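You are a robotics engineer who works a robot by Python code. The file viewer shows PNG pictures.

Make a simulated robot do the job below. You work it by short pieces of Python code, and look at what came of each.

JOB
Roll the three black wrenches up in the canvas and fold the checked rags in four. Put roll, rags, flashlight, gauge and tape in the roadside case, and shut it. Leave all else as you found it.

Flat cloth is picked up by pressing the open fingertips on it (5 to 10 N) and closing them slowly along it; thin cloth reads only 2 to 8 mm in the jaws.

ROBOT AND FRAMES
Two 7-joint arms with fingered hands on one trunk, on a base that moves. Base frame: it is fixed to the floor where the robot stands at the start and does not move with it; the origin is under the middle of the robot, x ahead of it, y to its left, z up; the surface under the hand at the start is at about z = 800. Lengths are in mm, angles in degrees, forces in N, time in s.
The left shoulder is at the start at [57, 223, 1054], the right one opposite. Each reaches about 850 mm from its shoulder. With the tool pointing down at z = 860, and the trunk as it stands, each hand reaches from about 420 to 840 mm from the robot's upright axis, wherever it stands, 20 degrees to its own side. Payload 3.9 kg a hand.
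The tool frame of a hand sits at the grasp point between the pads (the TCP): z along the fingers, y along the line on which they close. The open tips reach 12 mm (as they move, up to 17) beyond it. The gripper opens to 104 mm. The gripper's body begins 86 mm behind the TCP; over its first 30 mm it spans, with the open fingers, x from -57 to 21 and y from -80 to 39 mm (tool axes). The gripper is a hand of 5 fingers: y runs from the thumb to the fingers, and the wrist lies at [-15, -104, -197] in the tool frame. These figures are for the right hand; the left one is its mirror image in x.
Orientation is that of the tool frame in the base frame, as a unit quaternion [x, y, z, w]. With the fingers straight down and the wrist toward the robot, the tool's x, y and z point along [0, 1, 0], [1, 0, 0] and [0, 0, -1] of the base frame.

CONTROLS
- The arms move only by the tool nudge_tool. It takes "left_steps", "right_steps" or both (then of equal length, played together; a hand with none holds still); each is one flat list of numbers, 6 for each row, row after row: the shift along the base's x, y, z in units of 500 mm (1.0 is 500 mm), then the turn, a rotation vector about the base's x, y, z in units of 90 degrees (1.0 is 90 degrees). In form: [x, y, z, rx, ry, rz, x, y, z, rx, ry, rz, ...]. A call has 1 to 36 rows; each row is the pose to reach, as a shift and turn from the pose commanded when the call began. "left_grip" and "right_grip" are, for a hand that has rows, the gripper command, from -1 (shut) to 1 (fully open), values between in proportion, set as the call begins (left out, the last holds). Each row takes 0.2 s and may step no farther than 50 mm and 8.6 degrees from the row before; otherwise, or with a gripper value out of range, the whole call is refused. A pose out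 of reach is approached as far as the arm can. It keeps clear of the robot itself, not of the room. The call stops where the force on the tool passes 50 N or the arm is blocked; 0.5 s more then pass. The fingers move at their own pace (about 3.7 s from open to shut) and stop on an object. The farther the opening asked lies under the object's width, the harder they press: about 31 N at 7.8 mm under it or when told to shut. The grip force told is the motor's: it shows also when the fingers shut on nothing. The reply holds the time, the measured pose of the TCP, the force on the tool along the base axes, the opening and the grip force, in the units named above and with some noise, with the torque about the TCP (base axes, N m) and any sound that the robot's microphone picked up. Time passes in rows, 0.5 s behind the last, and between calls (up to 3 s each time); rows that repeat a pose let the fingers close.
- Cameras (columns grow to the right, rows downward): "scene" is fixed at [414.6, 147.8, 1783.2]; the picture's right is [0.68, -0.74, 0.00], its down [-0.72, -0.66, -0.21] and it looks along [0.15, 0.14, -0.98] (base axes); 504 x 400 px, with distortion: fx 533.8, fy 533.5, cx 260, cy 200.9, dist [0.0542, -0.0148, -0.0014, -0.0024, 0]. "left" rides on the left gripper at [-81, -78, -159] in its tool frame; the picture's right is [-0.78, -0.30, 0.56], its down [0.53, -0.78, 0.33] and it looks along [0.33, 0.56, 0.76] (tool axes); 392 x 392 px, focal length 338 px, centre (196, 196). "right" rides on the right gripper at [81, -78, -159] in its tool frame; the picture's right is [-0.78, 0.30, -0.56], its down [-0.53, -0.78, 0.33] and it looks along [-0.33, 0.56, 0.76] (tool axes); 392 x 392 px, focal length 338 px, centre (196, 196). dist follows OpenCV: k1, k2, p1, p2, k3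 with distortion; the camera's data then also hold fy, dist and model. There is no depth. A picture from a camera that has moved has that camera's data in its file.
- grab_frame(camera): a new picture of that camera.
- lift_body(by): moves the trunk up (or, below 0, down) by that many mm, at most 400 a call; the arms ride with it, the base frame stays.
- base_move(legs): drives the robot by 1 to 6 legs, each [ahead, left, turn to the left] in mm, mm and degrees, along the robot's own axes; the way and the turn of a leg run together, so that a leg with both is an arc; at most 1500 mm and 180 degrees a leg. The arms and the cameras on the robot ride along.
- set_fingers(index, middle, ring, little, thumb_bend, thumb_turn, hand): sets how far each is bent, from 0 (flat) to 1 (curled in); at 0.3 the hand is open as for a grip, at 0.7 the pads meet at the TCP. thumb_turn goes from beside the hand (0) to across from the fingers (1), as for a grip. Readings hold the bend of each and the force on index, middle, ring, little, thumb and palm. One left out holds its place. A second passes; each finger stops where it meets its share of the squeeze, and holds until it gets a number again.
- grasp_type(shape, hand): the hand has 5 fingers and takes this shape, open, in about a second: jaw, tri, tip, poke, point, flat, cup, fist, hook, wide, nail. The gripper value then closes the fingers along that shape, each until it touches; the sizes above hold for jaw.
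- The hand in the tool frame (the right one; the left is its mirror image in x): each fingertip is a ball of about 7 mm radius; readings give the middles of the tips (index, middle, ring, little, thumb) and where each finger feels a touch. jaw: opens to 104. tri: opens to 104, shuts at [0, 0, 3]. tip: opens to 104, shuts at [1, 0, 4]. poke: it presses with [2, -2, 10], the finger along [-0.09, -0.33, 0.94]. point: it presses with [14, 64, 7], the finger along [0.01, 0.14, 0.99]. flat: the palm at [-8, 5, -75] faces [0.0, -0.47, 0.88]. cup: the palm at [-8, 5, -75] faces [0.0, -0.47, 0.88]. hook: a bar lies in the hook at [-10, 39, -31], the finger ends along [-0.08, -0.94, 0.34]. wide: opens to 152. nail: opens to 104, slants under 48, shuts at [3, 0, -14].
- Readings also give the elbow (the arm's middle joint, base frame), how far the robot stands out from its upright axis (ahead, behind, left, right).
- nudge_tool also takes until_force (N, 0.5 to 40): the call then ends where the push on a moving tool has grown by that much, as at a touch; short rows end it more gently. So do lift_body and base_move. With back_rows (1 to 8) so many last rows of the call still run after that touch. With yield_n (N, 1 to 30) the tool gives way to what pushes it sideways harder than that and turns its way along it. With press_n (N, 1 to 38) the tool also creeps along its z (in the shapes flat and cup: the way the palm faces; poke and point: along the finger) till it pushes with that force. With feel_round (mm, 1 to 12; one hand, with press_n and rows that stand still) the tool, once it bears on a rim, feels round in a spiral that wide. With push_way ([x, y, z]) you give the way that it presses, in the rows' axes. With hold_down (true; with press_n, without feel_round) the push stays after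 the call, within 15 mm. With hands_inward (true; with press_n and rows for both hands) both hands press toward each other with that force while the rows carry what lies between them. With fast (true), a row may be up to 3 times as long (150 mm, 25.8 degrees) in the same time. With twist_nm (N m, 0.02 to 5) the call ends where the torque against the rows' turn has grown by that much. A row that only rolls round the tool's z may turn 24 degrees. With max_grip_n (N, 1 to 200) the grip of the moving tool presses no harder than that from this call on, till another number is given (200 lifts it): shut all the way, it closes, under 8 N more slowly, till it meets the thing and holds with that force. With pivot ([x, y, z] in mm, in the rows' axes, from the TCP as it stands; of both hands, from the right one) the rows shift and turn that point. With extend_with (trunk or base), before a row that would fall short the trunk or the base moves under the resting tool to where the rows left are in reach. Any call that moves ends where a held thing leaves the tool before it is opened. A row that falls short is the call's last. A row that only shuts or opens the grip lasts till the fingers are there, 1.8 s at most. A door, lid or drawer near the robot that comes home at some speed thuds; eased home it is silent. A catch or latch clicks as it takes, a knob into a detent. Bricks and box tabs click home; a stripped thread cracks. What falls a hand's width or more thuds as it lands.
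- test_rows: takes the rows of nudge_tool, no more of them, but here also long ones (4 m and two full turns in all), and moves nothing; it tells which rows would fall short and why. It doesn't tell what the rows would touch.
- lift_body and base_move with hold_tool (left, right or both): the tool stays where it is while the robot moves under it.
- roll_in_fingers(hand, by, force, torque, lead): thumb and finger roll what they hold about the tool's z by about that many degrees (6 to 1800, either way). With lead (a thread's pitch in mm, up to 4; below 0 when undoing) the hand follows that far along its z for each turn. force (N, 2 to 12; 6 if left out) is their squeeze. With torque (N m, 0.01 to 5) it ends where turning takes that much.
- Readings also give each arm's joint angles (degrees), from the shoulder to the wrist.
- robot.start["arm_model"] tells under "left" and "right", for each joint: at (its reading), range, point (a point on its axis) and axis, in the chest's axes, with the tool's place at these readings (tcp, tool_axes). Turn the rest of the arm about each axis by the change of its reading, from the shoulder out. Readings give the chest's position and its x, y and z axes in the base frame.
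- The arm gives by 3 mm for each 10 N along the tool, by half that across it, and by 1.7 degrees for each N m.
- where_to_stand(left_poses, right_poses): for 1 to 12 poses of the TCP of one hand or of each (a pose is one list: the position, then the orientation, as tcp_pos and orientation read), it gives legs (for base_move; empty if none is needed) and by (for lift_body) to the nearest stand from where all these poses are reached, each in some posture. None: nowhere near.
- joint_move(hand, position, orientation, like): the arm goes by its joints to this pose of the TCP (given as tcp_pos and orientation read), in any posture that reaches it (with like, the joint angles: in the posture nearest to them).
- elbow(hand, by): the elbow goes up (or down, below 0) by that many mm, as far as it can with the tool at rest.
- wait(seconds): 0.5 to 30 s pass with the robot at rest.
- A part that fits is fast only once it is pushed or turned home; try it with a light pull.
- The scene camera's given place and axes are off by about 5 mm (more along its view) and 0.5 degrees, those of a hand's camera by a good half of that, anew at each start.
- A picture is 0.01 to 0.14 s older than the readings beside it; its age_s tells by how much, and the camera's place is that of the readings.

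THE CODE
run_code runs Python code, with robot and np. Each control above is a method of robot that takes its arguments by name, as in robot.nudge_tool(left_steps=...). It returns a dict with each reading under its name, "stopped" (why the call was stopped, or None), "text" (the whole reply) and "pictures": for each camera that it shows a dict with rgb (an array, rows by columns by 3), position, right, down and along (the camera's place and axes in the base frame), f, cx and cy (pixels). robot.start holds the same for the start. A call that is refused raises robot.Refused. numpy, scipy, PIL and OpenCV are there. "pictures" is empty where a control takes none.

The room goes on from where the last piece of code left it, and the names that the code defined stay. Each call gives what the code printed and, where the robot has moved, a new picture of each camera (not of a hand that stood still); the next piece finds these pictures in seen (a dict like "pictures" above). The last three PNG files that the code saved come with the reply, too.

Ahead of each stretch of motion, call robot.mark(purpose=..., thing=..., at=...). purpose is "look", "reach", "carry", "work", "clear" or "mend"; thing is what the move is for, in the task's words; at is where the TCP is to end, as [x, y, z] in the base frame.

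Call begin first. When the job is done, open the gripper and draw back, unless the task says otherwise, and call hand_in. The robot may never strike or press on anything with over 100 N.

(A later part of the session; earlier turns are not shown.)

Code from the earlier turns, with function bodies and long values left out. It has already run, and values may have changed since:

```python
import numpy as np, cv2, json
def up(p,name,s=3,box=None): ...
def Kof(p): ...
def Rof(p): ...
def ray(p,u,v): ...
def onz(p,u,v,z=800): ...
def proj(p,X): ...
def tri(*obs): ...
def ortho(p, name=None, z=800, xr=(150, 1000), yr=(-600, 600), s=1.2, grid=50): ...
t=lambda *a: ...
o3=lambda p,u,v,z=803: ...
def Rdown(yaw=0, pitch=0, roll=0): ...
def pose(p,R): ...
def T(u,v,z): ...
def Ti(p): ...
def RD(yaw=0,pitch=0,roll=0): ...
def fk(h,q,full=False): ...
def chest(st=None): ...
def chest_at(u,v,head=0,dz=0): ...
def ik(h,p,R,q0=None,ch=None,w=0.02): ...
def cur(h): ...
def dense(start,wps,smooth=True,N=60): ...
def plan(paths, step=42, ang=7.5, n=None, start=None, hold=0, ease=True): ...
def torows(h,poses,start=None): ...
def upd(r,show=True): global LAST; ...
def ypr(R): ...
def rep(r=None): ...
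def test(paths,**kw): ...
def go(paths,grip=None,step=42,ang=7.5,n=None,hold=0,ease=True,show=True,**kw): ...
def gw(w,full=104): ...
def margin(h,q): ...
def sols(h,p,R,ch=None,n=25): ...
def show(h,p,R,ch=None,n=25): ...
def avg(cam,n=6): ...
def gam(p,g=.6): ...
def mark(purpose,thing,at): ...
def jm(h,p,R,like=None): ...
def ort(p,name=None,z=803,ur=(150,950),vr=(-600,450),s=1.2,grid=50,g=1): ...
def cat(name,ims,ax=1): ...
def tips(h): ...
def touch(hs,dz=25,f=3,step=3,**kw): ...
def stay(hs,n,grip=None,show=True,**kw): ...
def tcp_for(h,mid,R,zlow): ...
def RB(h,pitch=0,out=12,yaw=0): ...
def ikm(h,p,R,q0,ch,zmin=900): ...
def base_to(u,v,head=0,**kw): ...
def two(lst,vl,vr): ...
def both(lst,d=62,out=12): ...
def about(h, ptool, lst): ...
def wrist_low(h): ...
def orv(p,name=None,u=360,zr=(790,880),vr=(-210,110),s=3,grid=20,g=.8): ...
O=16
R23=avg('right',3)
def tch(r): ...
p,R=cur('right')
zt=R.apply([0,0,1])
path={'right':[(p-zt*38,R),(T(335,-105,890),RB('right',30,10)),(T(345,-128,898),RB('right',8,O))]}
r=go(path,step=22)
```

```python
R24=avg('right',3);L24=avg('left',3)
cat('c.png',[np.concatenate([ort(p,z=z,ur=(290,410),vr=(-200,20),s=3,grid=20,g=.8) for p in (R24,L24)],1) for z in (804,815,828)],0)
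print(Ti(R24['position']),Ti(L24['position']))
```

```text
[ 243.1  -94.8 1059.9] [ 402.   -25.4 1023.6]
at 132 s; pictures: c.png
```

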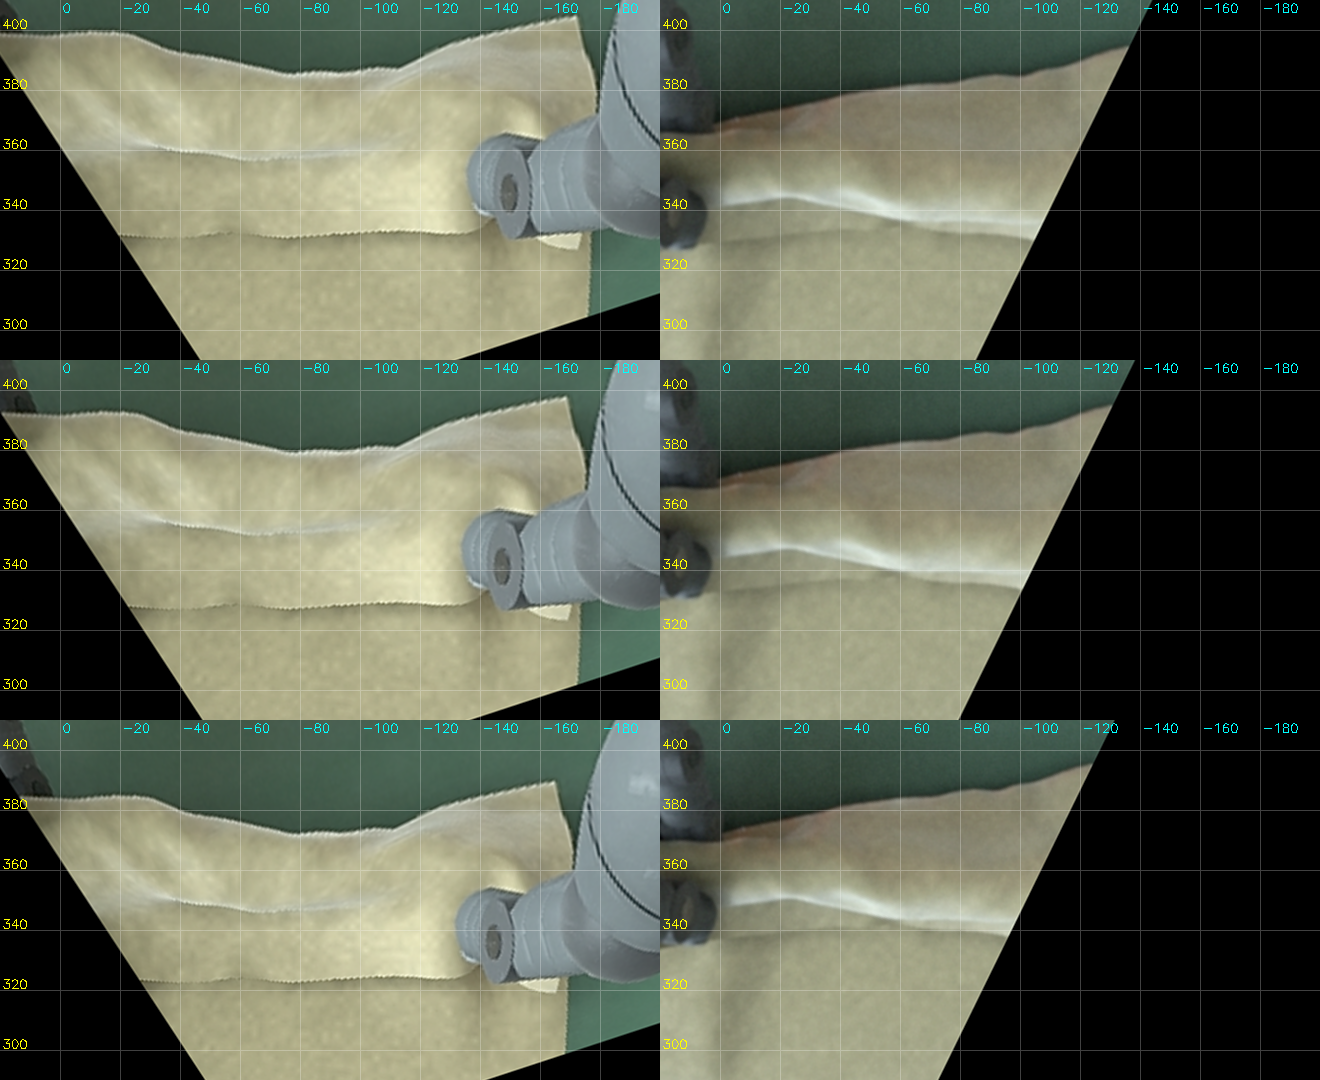

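```python
mark('reach','canvas roll',T(363,-113,819))
cl=np.array([-4,-5,2.5])
path={'right':[(T(364,-116,860),RB('right',-6,O)),(T(364,-113,821),RB('right',-8,O))],
      'left':about('left',cl,[(356,6.5,836,RB('left',-24,O,-2)),(354,6.5,834,RB('left',-10,O,-1))])}
r=go(path,grip={'right':gw(58)},step=14,ang=5);print(tips('right'))
r=go({'right':[(T(361,-113,818.5),RB('right',-8,O))]},grip={'right':-1},n=7,ease=False,hold=3,max_grip_n=200);print(tips('right'));tch(r)
up(avg('right',2),'a.png',2.5);up(avg('left',2),'b.png',2.5)
```

```text
t 134.4 stopped: None
  L uvz [359.2  12.3 835. ] ypr [  2.2 -10.5 -15.8] F [-1.0, -0.8, -0.5] w 0.0 g 30.9 ff [2.9, 1.8, 0.1, 0.0, 4.6, 0.0]
  R uvz [ 366.4 -112.7  827.4] ypr [-2.1 -7.3 15.9] F [-0.5, -1.4, 12.8] w 55.9 g 0.1 ff [0.0, 10.0, 0.1, 0.1, 0.0, 0.0]
   ["left joints allow a turn about the tool's z of: [200.0, -130.0]", "right joints allow a turn about the tool's z of: [130.0, -200.0]"]
[[ 401.7 -105.3  821.8]
 [ 399.3 -122.6  816.4]
 [ 401.8 -138.1  816. ]
 [ 404.7 -156.6  822.6]
 [ 330.1 -111.5  829. ]]
t 137.0 stopped: None
  L uvz [359.7  13.  834.6] ypr [  2.1 -10.6 -15.8] F [-1.3, 0.7, -0.9] w 0.0 g 30.6 ff [9.4, 9.3, 0.0, 0.0, 5.5, 0.1]
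  R uvz [ 363.6 -112.8  821.8] ypr [-2.2 -8.1 15.9] F [5.3, -0.9, 16.1] w 15.5 g 15.0 ff [0.0, 8.2, 0.0, 0.0, 0.0, 0.0]
   ["right joints allow a turn about the tool's z of: [130.0, -210.0]"]
[[ 371.1 -105.1  817. ]
 [ 377.2 -122.3  815.8]
 [ 373.4 -139.3  812.6]
 [ 367.2 -158.   821. ]
 [ 340.5 -112.1  821.3]]
['left_touch: [[-6.8, 0.6, -3.0], [11.5, -4.3, 3.6], -, -, [-3.3, -9.8, 4.0]]', 'right_touch: [-, [-15.0, 12.1, 7.9], -, -, -]']
at 138 s; pictures: scene, right, left, a.png, b.png
```

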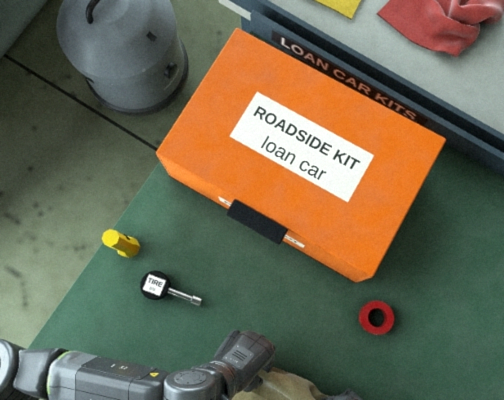

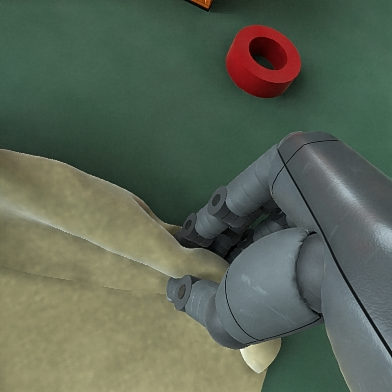

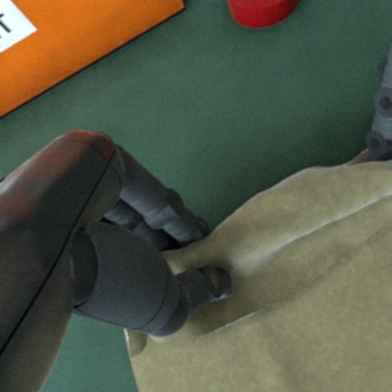

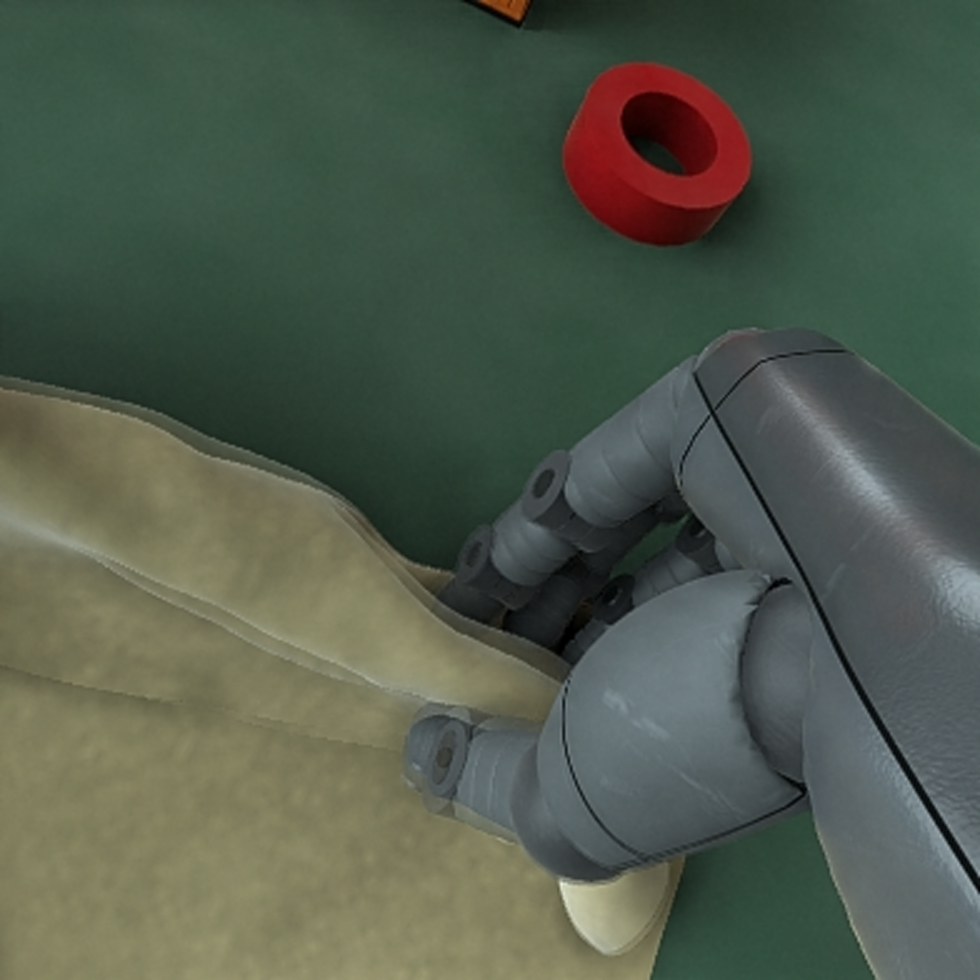

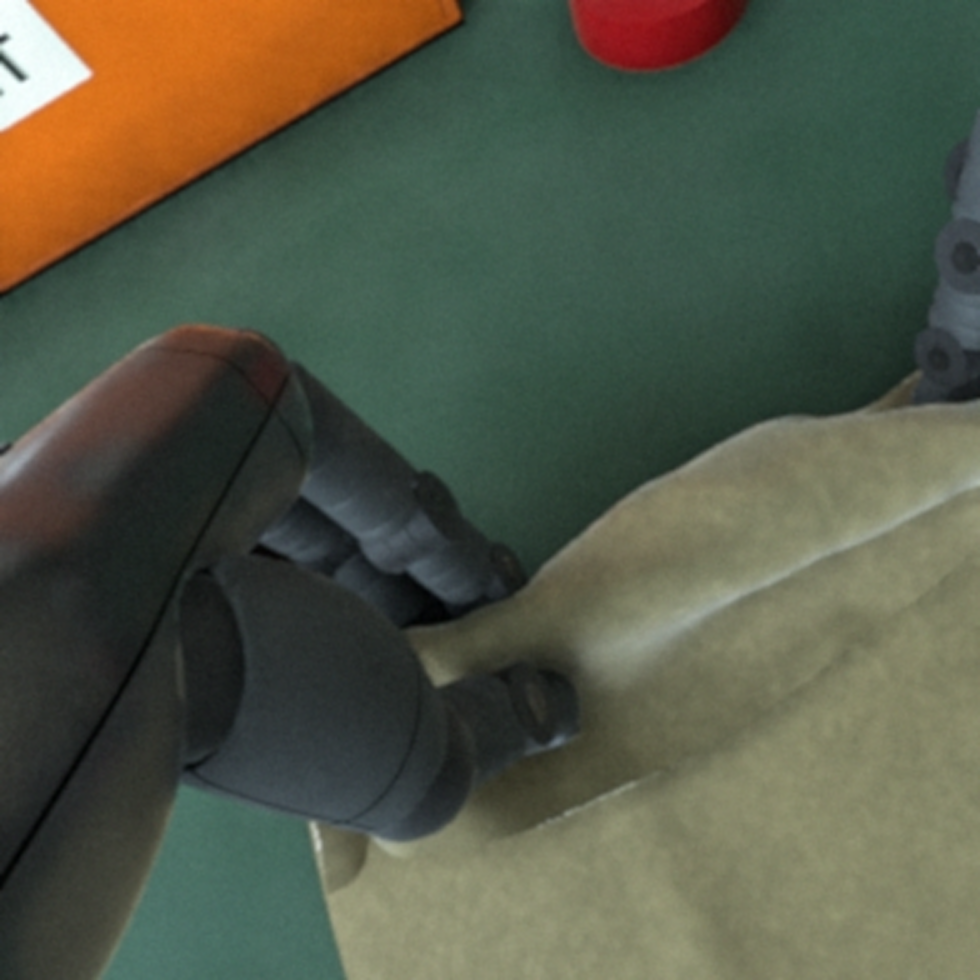

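```python
p,R=cur('right')
r=go({'right':[(p+[0,0,4],R)]},n=2,ease=False,hold=2);print(tips('right'));tch(r)
R25=avg('right',2);L25=avg('left',2)
up(R25,'a.png',2.5);up(L25,'b.png',2.5);up(avg('scene',3),'c.png',5,(190,270,400,400))
```

```text
t 138.9 stopped: None
  L uvz [358.9  13.3 835.2] ypr [  2.  -10.9 -15.7] F [-1.3, 1.0, -0.4] w 0.0 g 30.8 ff [16.0, 6.1, 0.0, 0.0, 4.4, 0.0]
  R uvz [ 362.  -112.5  821.7] ypr [-2.3 -8.3 16. ] F [3.0, -0.3, 9.5] w 5.2 g 31.3 ff [5.8, 5.7, 0.0, 0.0, 20.8, 0.0]
   ["right joints allow a turn about the tool's z of: [130.0, -210.0]"]
[[ 371.3 -103.7  816.6]
 [ 372.2 -123.4  816.5]
 [ 373.2 -138.4  813. ]
 [ 365.6 -157.7  820.8]
 [ 346.7 -111.2  820.8]]
['left_touch: [[-6.7, 2.2, -0.4], [10.1, -4.1, 4.0], -, -, [-3.0, -9.7, 3.0]]', 'right_touch: [[4.2, 10.9, 9.8], [-10.0, 5.4, 3.0], -, -, [-0.5, -9.8, 3.1]]']
at 139 s; pictures: scene, a.png, b.png, c.png
```

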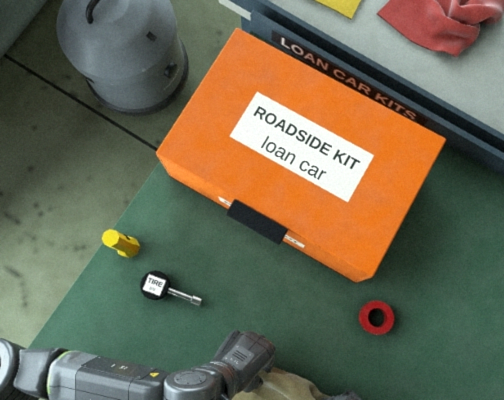

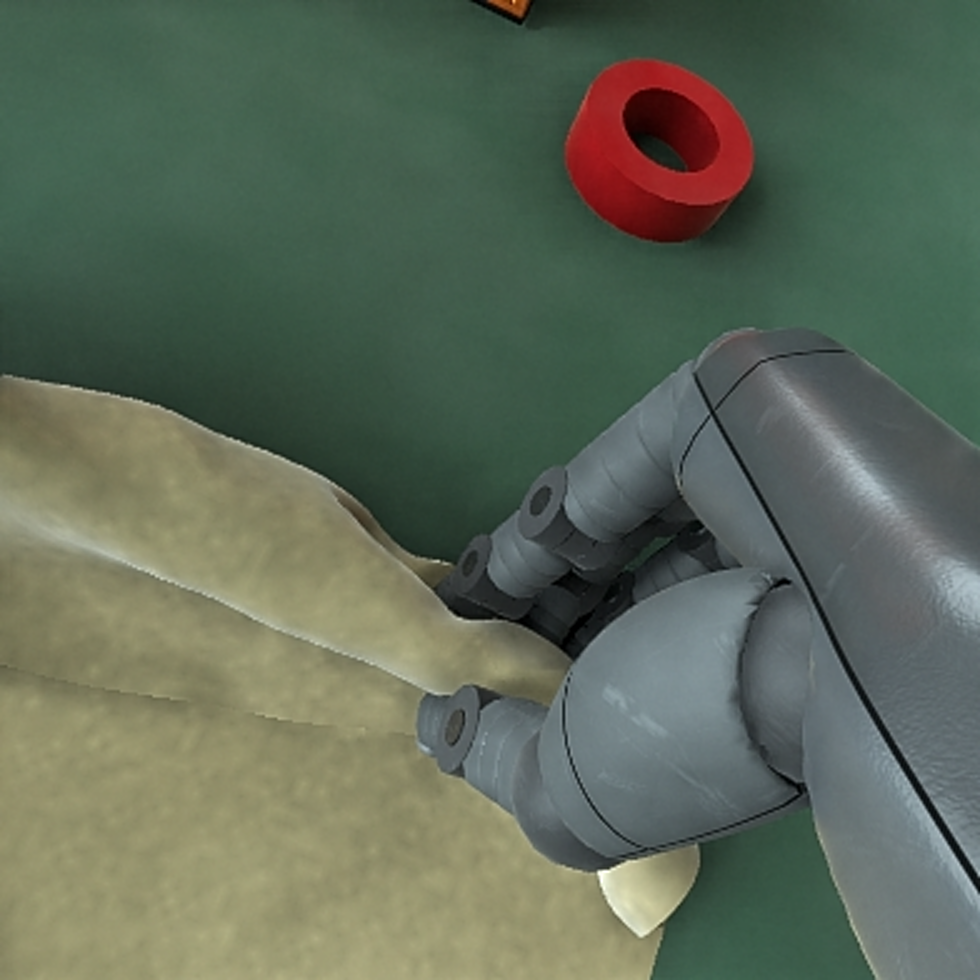

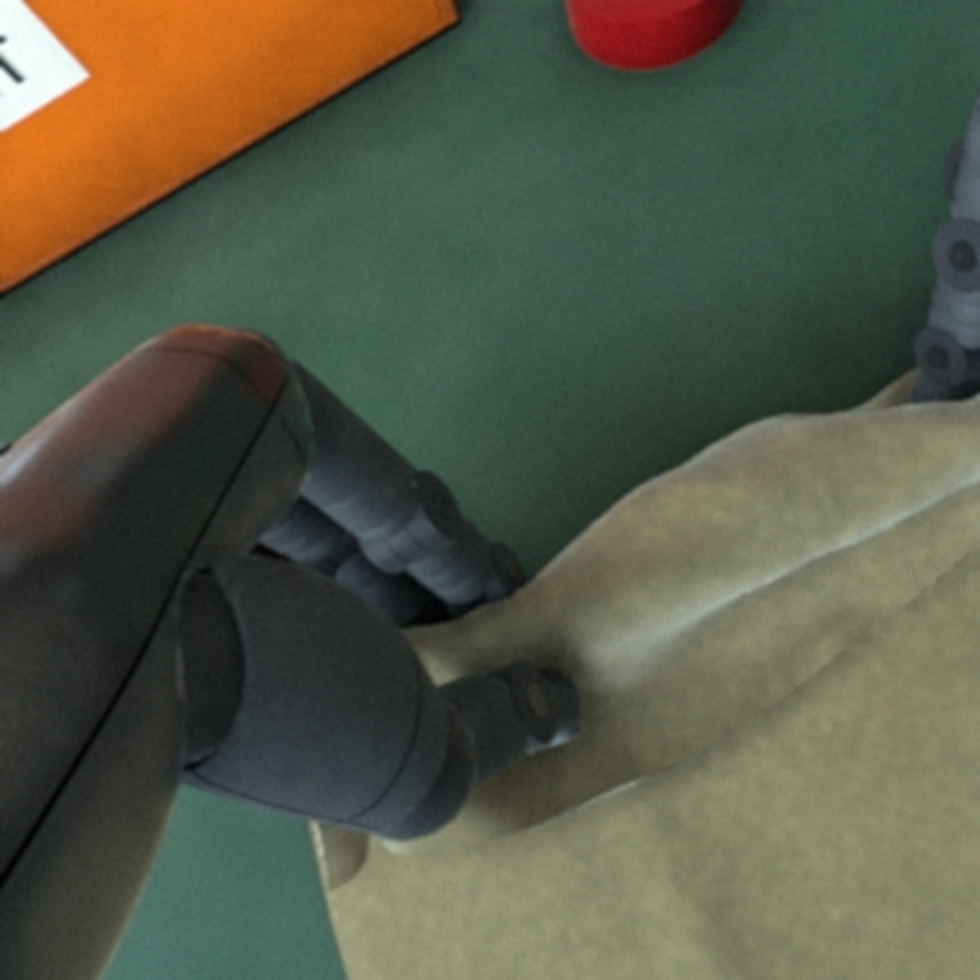

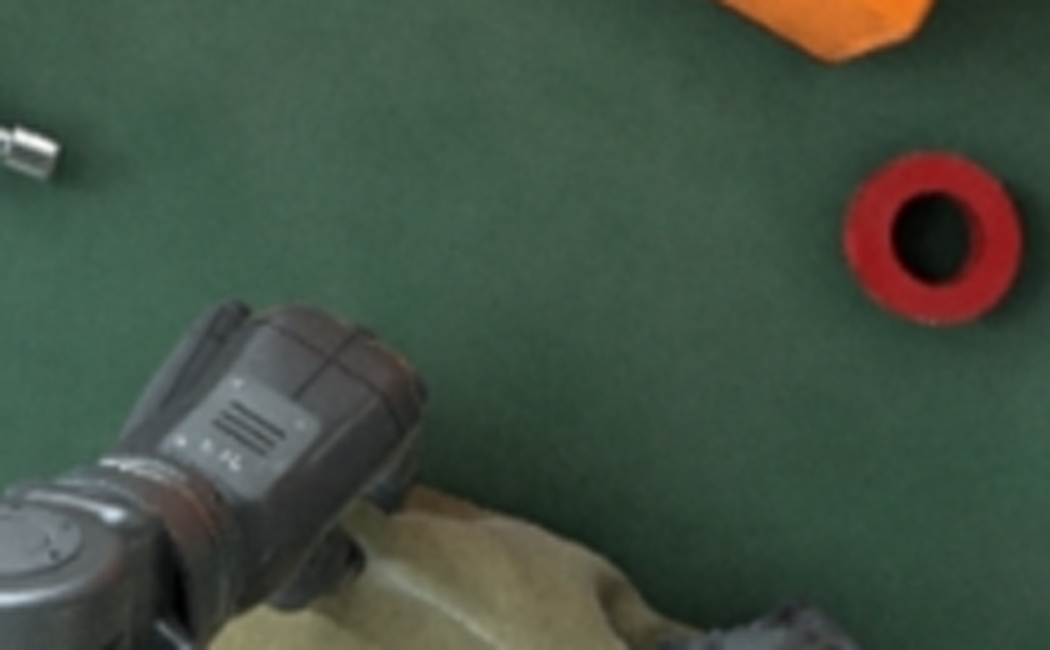

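```python
mark('work','canvas: roll up the wrenches',T(336,-113,829))
cr=np.array([-3,-2,3.])
path={'left':about('left',cl,[(352,7.5,835,RB('left',6,O)),(344,7.5,833,RB('left',27,O)),(333,7.5,825,RB('left',48,O))]),
      'right':about('right',cr,[(356,-115,828,RB('right',6,O)),(345,-115,830,RB('right',27,O)),(333,-115,825,RB('right',48,O))])}
r=test(path,ang=5)
if 'every row' in r['text']:
    r=go(path,ang=5);print(tips('left'),tips('right'),wrist_low('left'),wrist_low('right'));tch(r)
    R26=avg('right',2);L26=avg('left',2)
    up(R26,'a.png',2.5);up(L26,'b.png',2.5);up(avg('scene',3),'c.png',5,(190,270,400,400))
```

```text
13 rows: every row is in reach
left fingertips at the last pose, as now bent (base frame): [[335.0, 65.0, 831.0], [333.0, 82.0, 824.0], [332.0, 99.0, 824.0], [321.0, 115.0, 830.0], [321.0, 65.0, 817.0]]
right fingertips at the last pose, as now bent (base frame): [[351.0, -42.0, 828.0], [355.0, -61.0, 829.0], [361.0, -75.0, 827.0], [354.0, -96.0, 826.0], [335.0, -53.0, 810.0]]
t 142.0 stopped: None
  L uvz [334.   11.3 827.9] ypr [-12.6  48.8 -10.7] F [-6.2, 3.0, -0.7] w 0.0 g 30.6 ff [11.0, 6.3, 0.4, 0.0, 5.5, 0.0]
  R uvz [ 331.4 -115.   823.1] ypr [11.2 48.5 10.5] F [5.9, -1.9, 0.3] w 3.1 g 31.1 ff [1.6, 7.8, 0.1, 0.0, 19.3, 0.1]
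   ["left joints allow a turn about the tool's z of: [130.0, -100.0]", "right joints allow a turn about the tool's z of: [100.0, -250.0]"]
[[337.3   4.3 828.8]
 [341.2  21.6 823.2]
 [342.4  37.6 822.8]
 [335.8  59.5 828.1]
 [324.8   6.6 813.8]] [[ 343.4 -106.7  828.8]
 [ 342.8 -125.   828.5]
 [ 338.  -141.   822.5]
 [ 332.6 -158.9  825.8]
 [ 325.1 -112.9  811.7]] (array([127.,  81., 877.]), 823) (array([ 122., -182.,  873.]), 817)
['left_touch: [[-7.1, 1.2, -2.2], [12.2, -4.6, 5.1], [26.7, 3.6, -8.4], -, [-4.3, -10.1, 3.5]]', 'right_touch: [[7.4, 5.7, 6.1], [-9.3, 6.9, 2.3], -, -, [0.0, -9.1, 2.6]]']
at 145 s; pictures: scene, right, left, a.png, b.png, c.png
```

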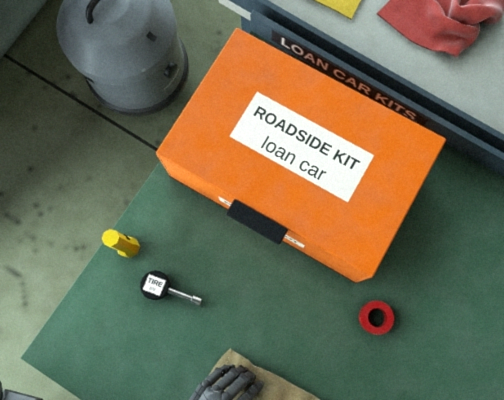

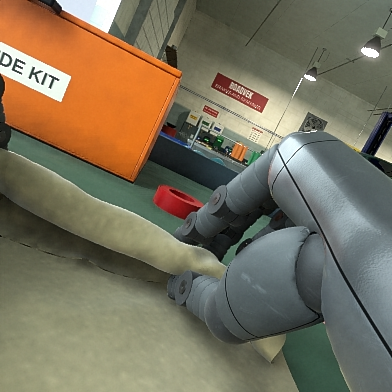

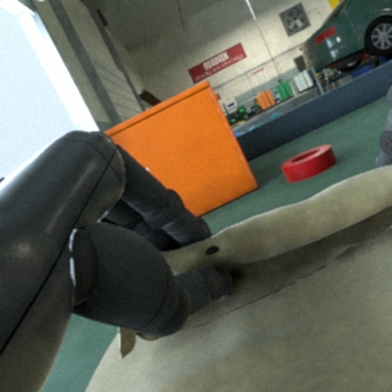

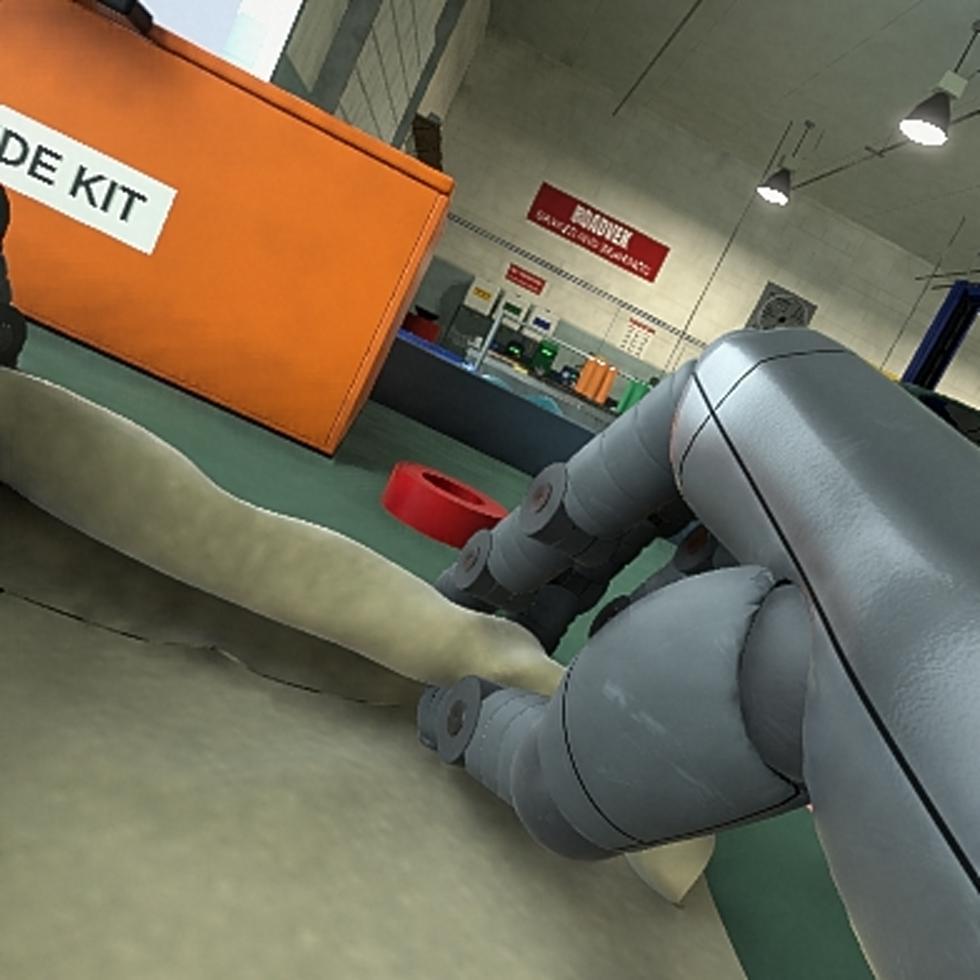

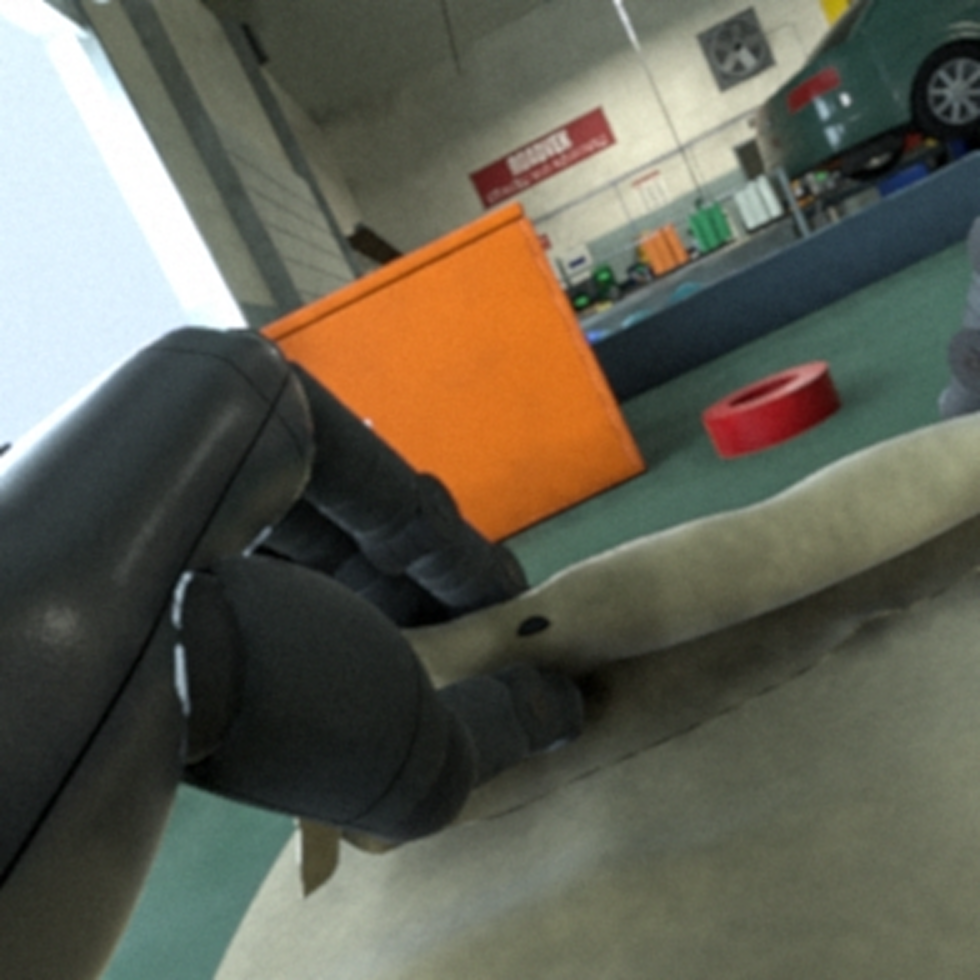

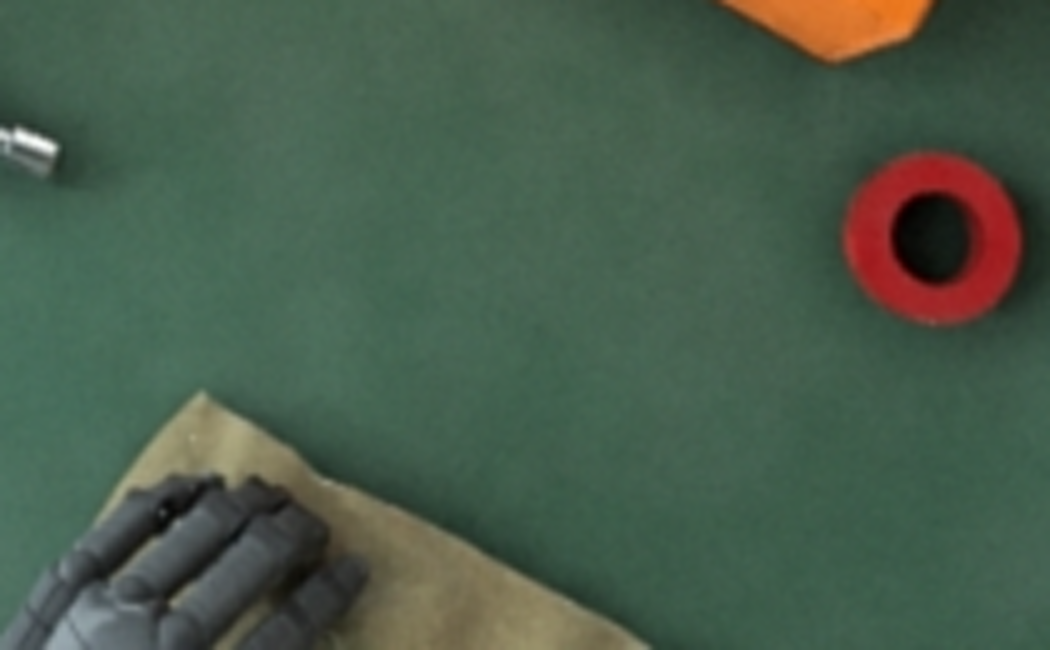

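```python
pl,Rl_=cur('left');pr,Rr_=cur('right')
r=go({'left':[(pl+T(-16,0,-2),Rl_)],'right':[(pr+T(-11,0,0),Rr_)]},step=5);print(tips('left')[[0,1,4]],tips('right')[[0,1,4]]);tch(r)
R27=avg('right',2);L27=avg('left',2)
up(R27,'a.png',2.5);up(L27,'b.png',2.5);up(avg('scene',3),'c.png',5,(190,270,400,400))
```

```text
t 149.2 stopped: None
  L uvz [319.4  11.8 826.4] ypr [-12.3  48.9 -10.4] F [-2.6, 4.0, -0.7] w 0.0 g 31.1 ff [11.3, 7.3, 0.3, 0.0, 2.1, 0.1]
  R uvz [ 319.2 -114.5  822.9] ypr [11.3 48.4 10.7] F [3.9, -2.1, 0.1] w 2.9 g 31.0 ff [1.9, 6.9, 0.0, 0.0, 20.3, 0.0]
   ["left joints allow a turn about the tool's z of: [130.0, -100.0]", "right joints allow a turn about the tool's z of: [100.0, -250.0]"]
[[322.7   4.9 827.3]
 [326.5  22.2 821.8]
 [310.9   7.8 812.2]] [[ 331.2 -106.2  828.6]
 [ 330.7 -124.4  828.3]
 [ 312.1 -113.2  811.3]]
['left_touch: [[-7.0, 3.1, -2.2], [11.2, -4.1, 3.8], [26.9, 2.7, -8.6], -, [-3.3, -9.7, 3.2]]', 'right_touch: [[6.6, 6.1, 7.1], [-9.7, 7.4, 4.1], -, -, [0.6, -8.4, 2.9]]']
at 152 s; pictures: scene, right, left, a.png, b.png, c.png
```

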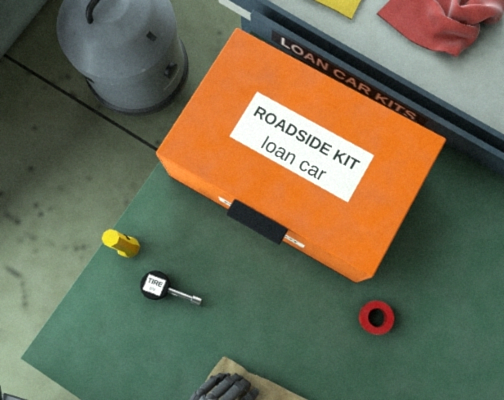

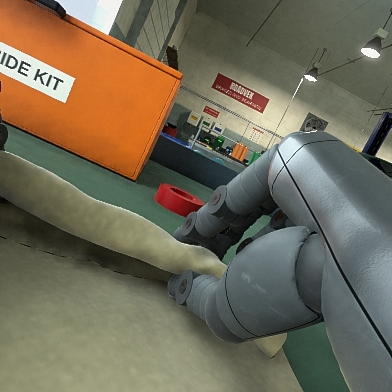

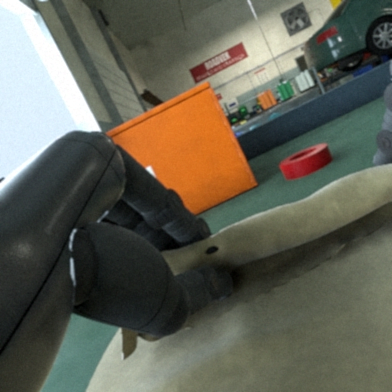

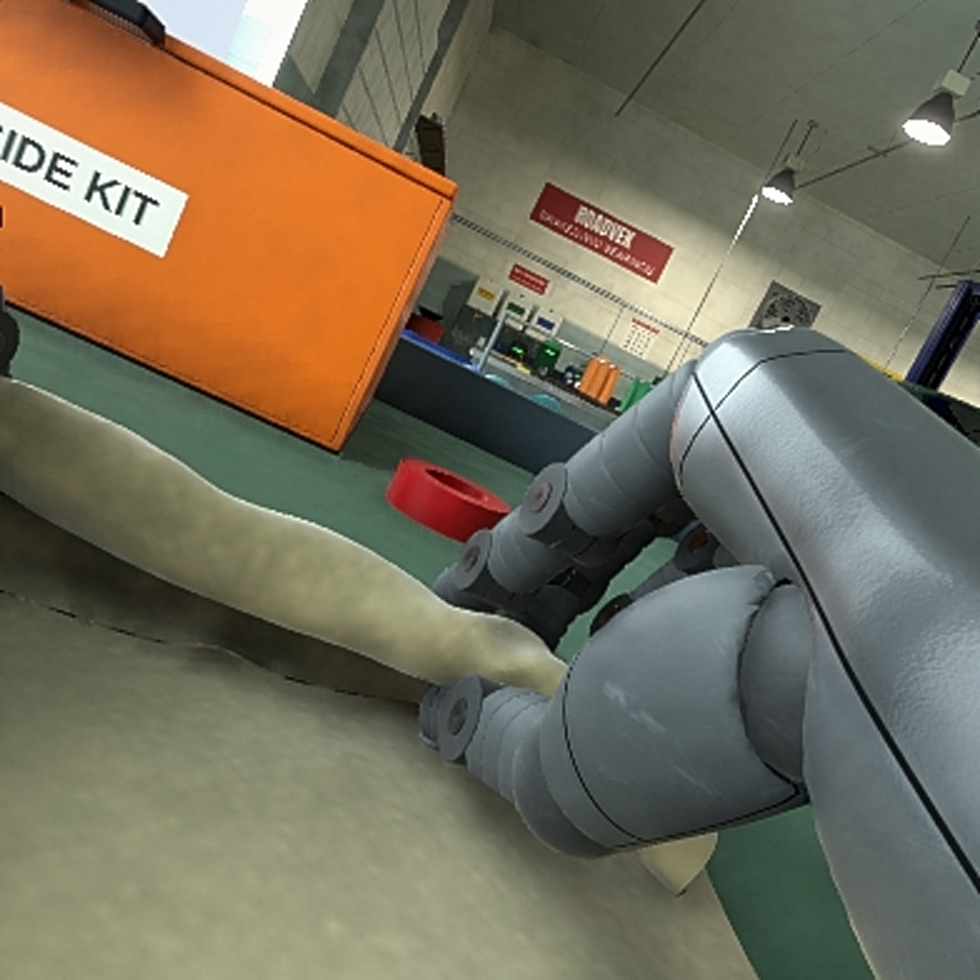

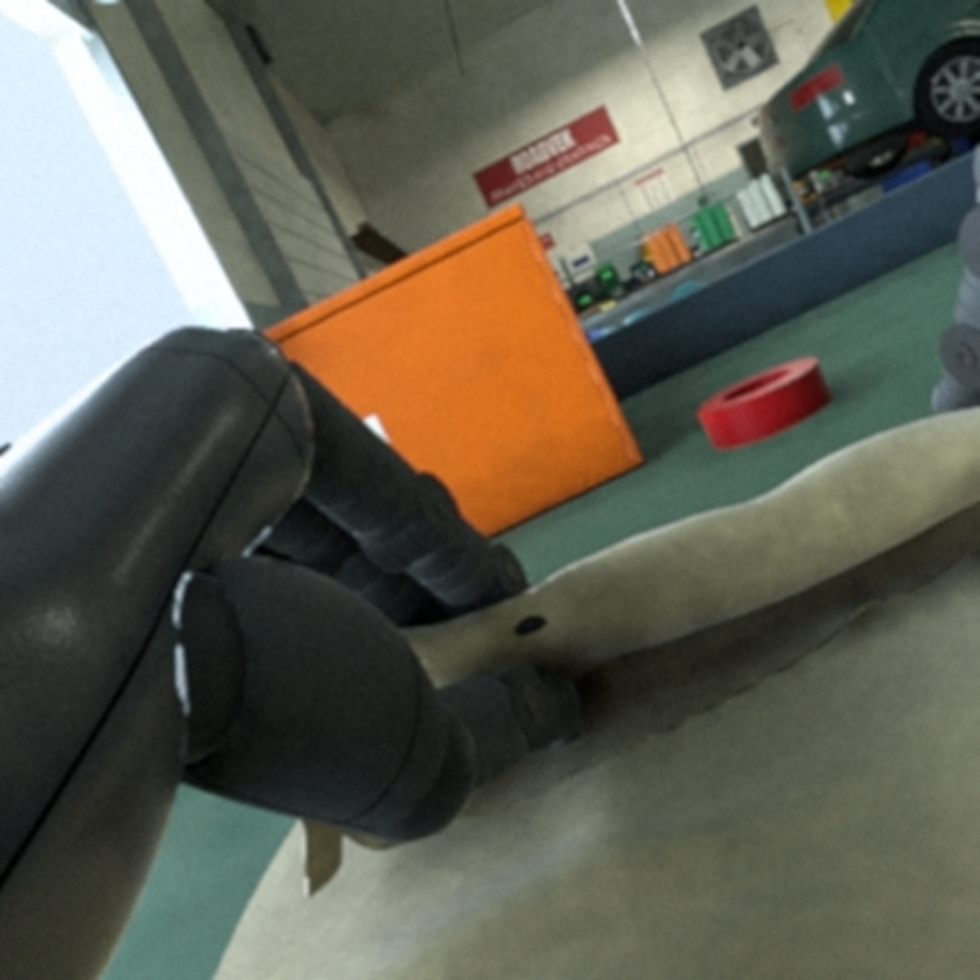

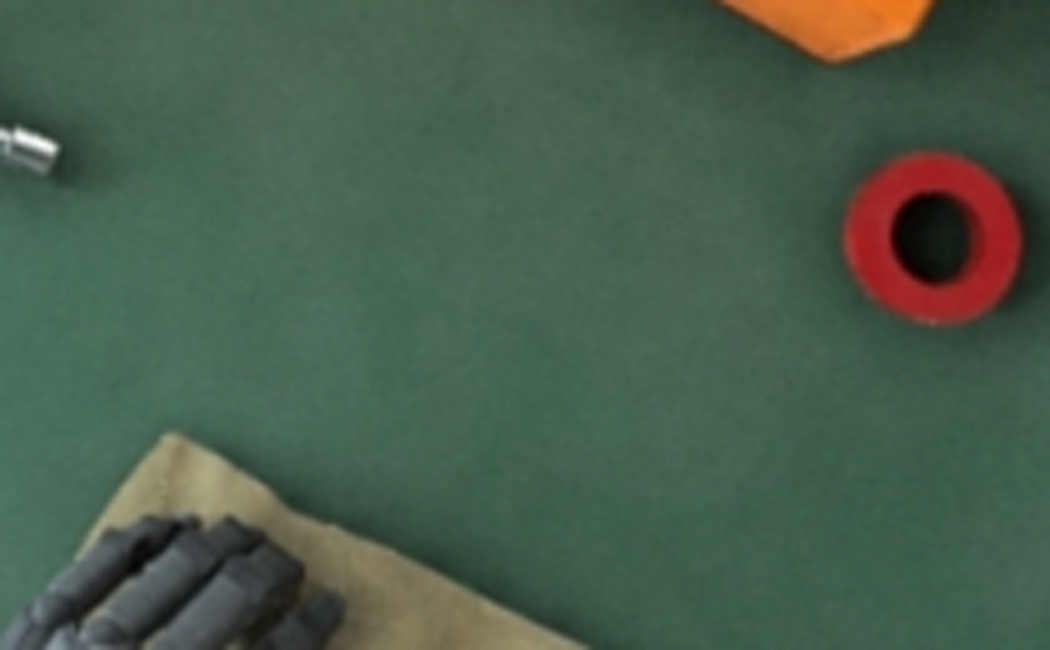

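```python
mark('clear','canvas roll',T(350,-113,875))
pl,Rl_=cur('left');pr,Rr_=cur('right')
r=go({'left':[(pl+T(-6,0,5),Rl_)],'right':[(pr+T(-6,0,7),Rr_)]},grip={'left':gw(48),'right':gw(48)},n=6,ease=False,show=False)
path=both([(288,850,44),(310,880,10),(352,868,-20)],62,O)
r=go(path,step=25,ang=7.5)
R28=avg('right',2);L28=avg('left',3);S28=avg('scene',3)
up(R28,'a.png',2.5);up(L28,'b.png',2.5)
def mos(ps,name=None,**kw):
    ims=[ort(p,**kw) for p in ps];return np.concatenate(ims,0) if name is None else cat(name,ims,0)
mos([L28,R28],'c.png',z=812,ur=(240,400),vr=(-210,110),s=3,grid=20,g=.8)
print(Ti(R28['position']),Ti(L28['position']))
```

```text
t 157.4 stopped: None
  L uvz [351.9  11.7 866.2] ypr [  5.7 -21.  -15.2] F [-0.2, 0.0, -0.2] w 48.3 g 0.0 ff [0.1, 0.0, 0.0, 0.0, 0.0, 0.0]
  R uvz [ 352.2 -112.8  864.6] ypr [ -5.5 -21.1  15.1] F [-0.1, -0.1, -0.3] w 48.7 g 0.1 ff [0.1, 0.0, 0.1, 0.1, 0.0, 0.1]
   ["left joints allow a turn about the tool's z of: [140.0, -120.0]", "right joints allow a turn about the tool's z of: [120.0, -150.0]"]
[ 340.1  -79.9 1056.1] [ 338.2  -21.7 1058.1]
at 157 s; pictures: scene, right, left, a.png, b.png, c.png
```

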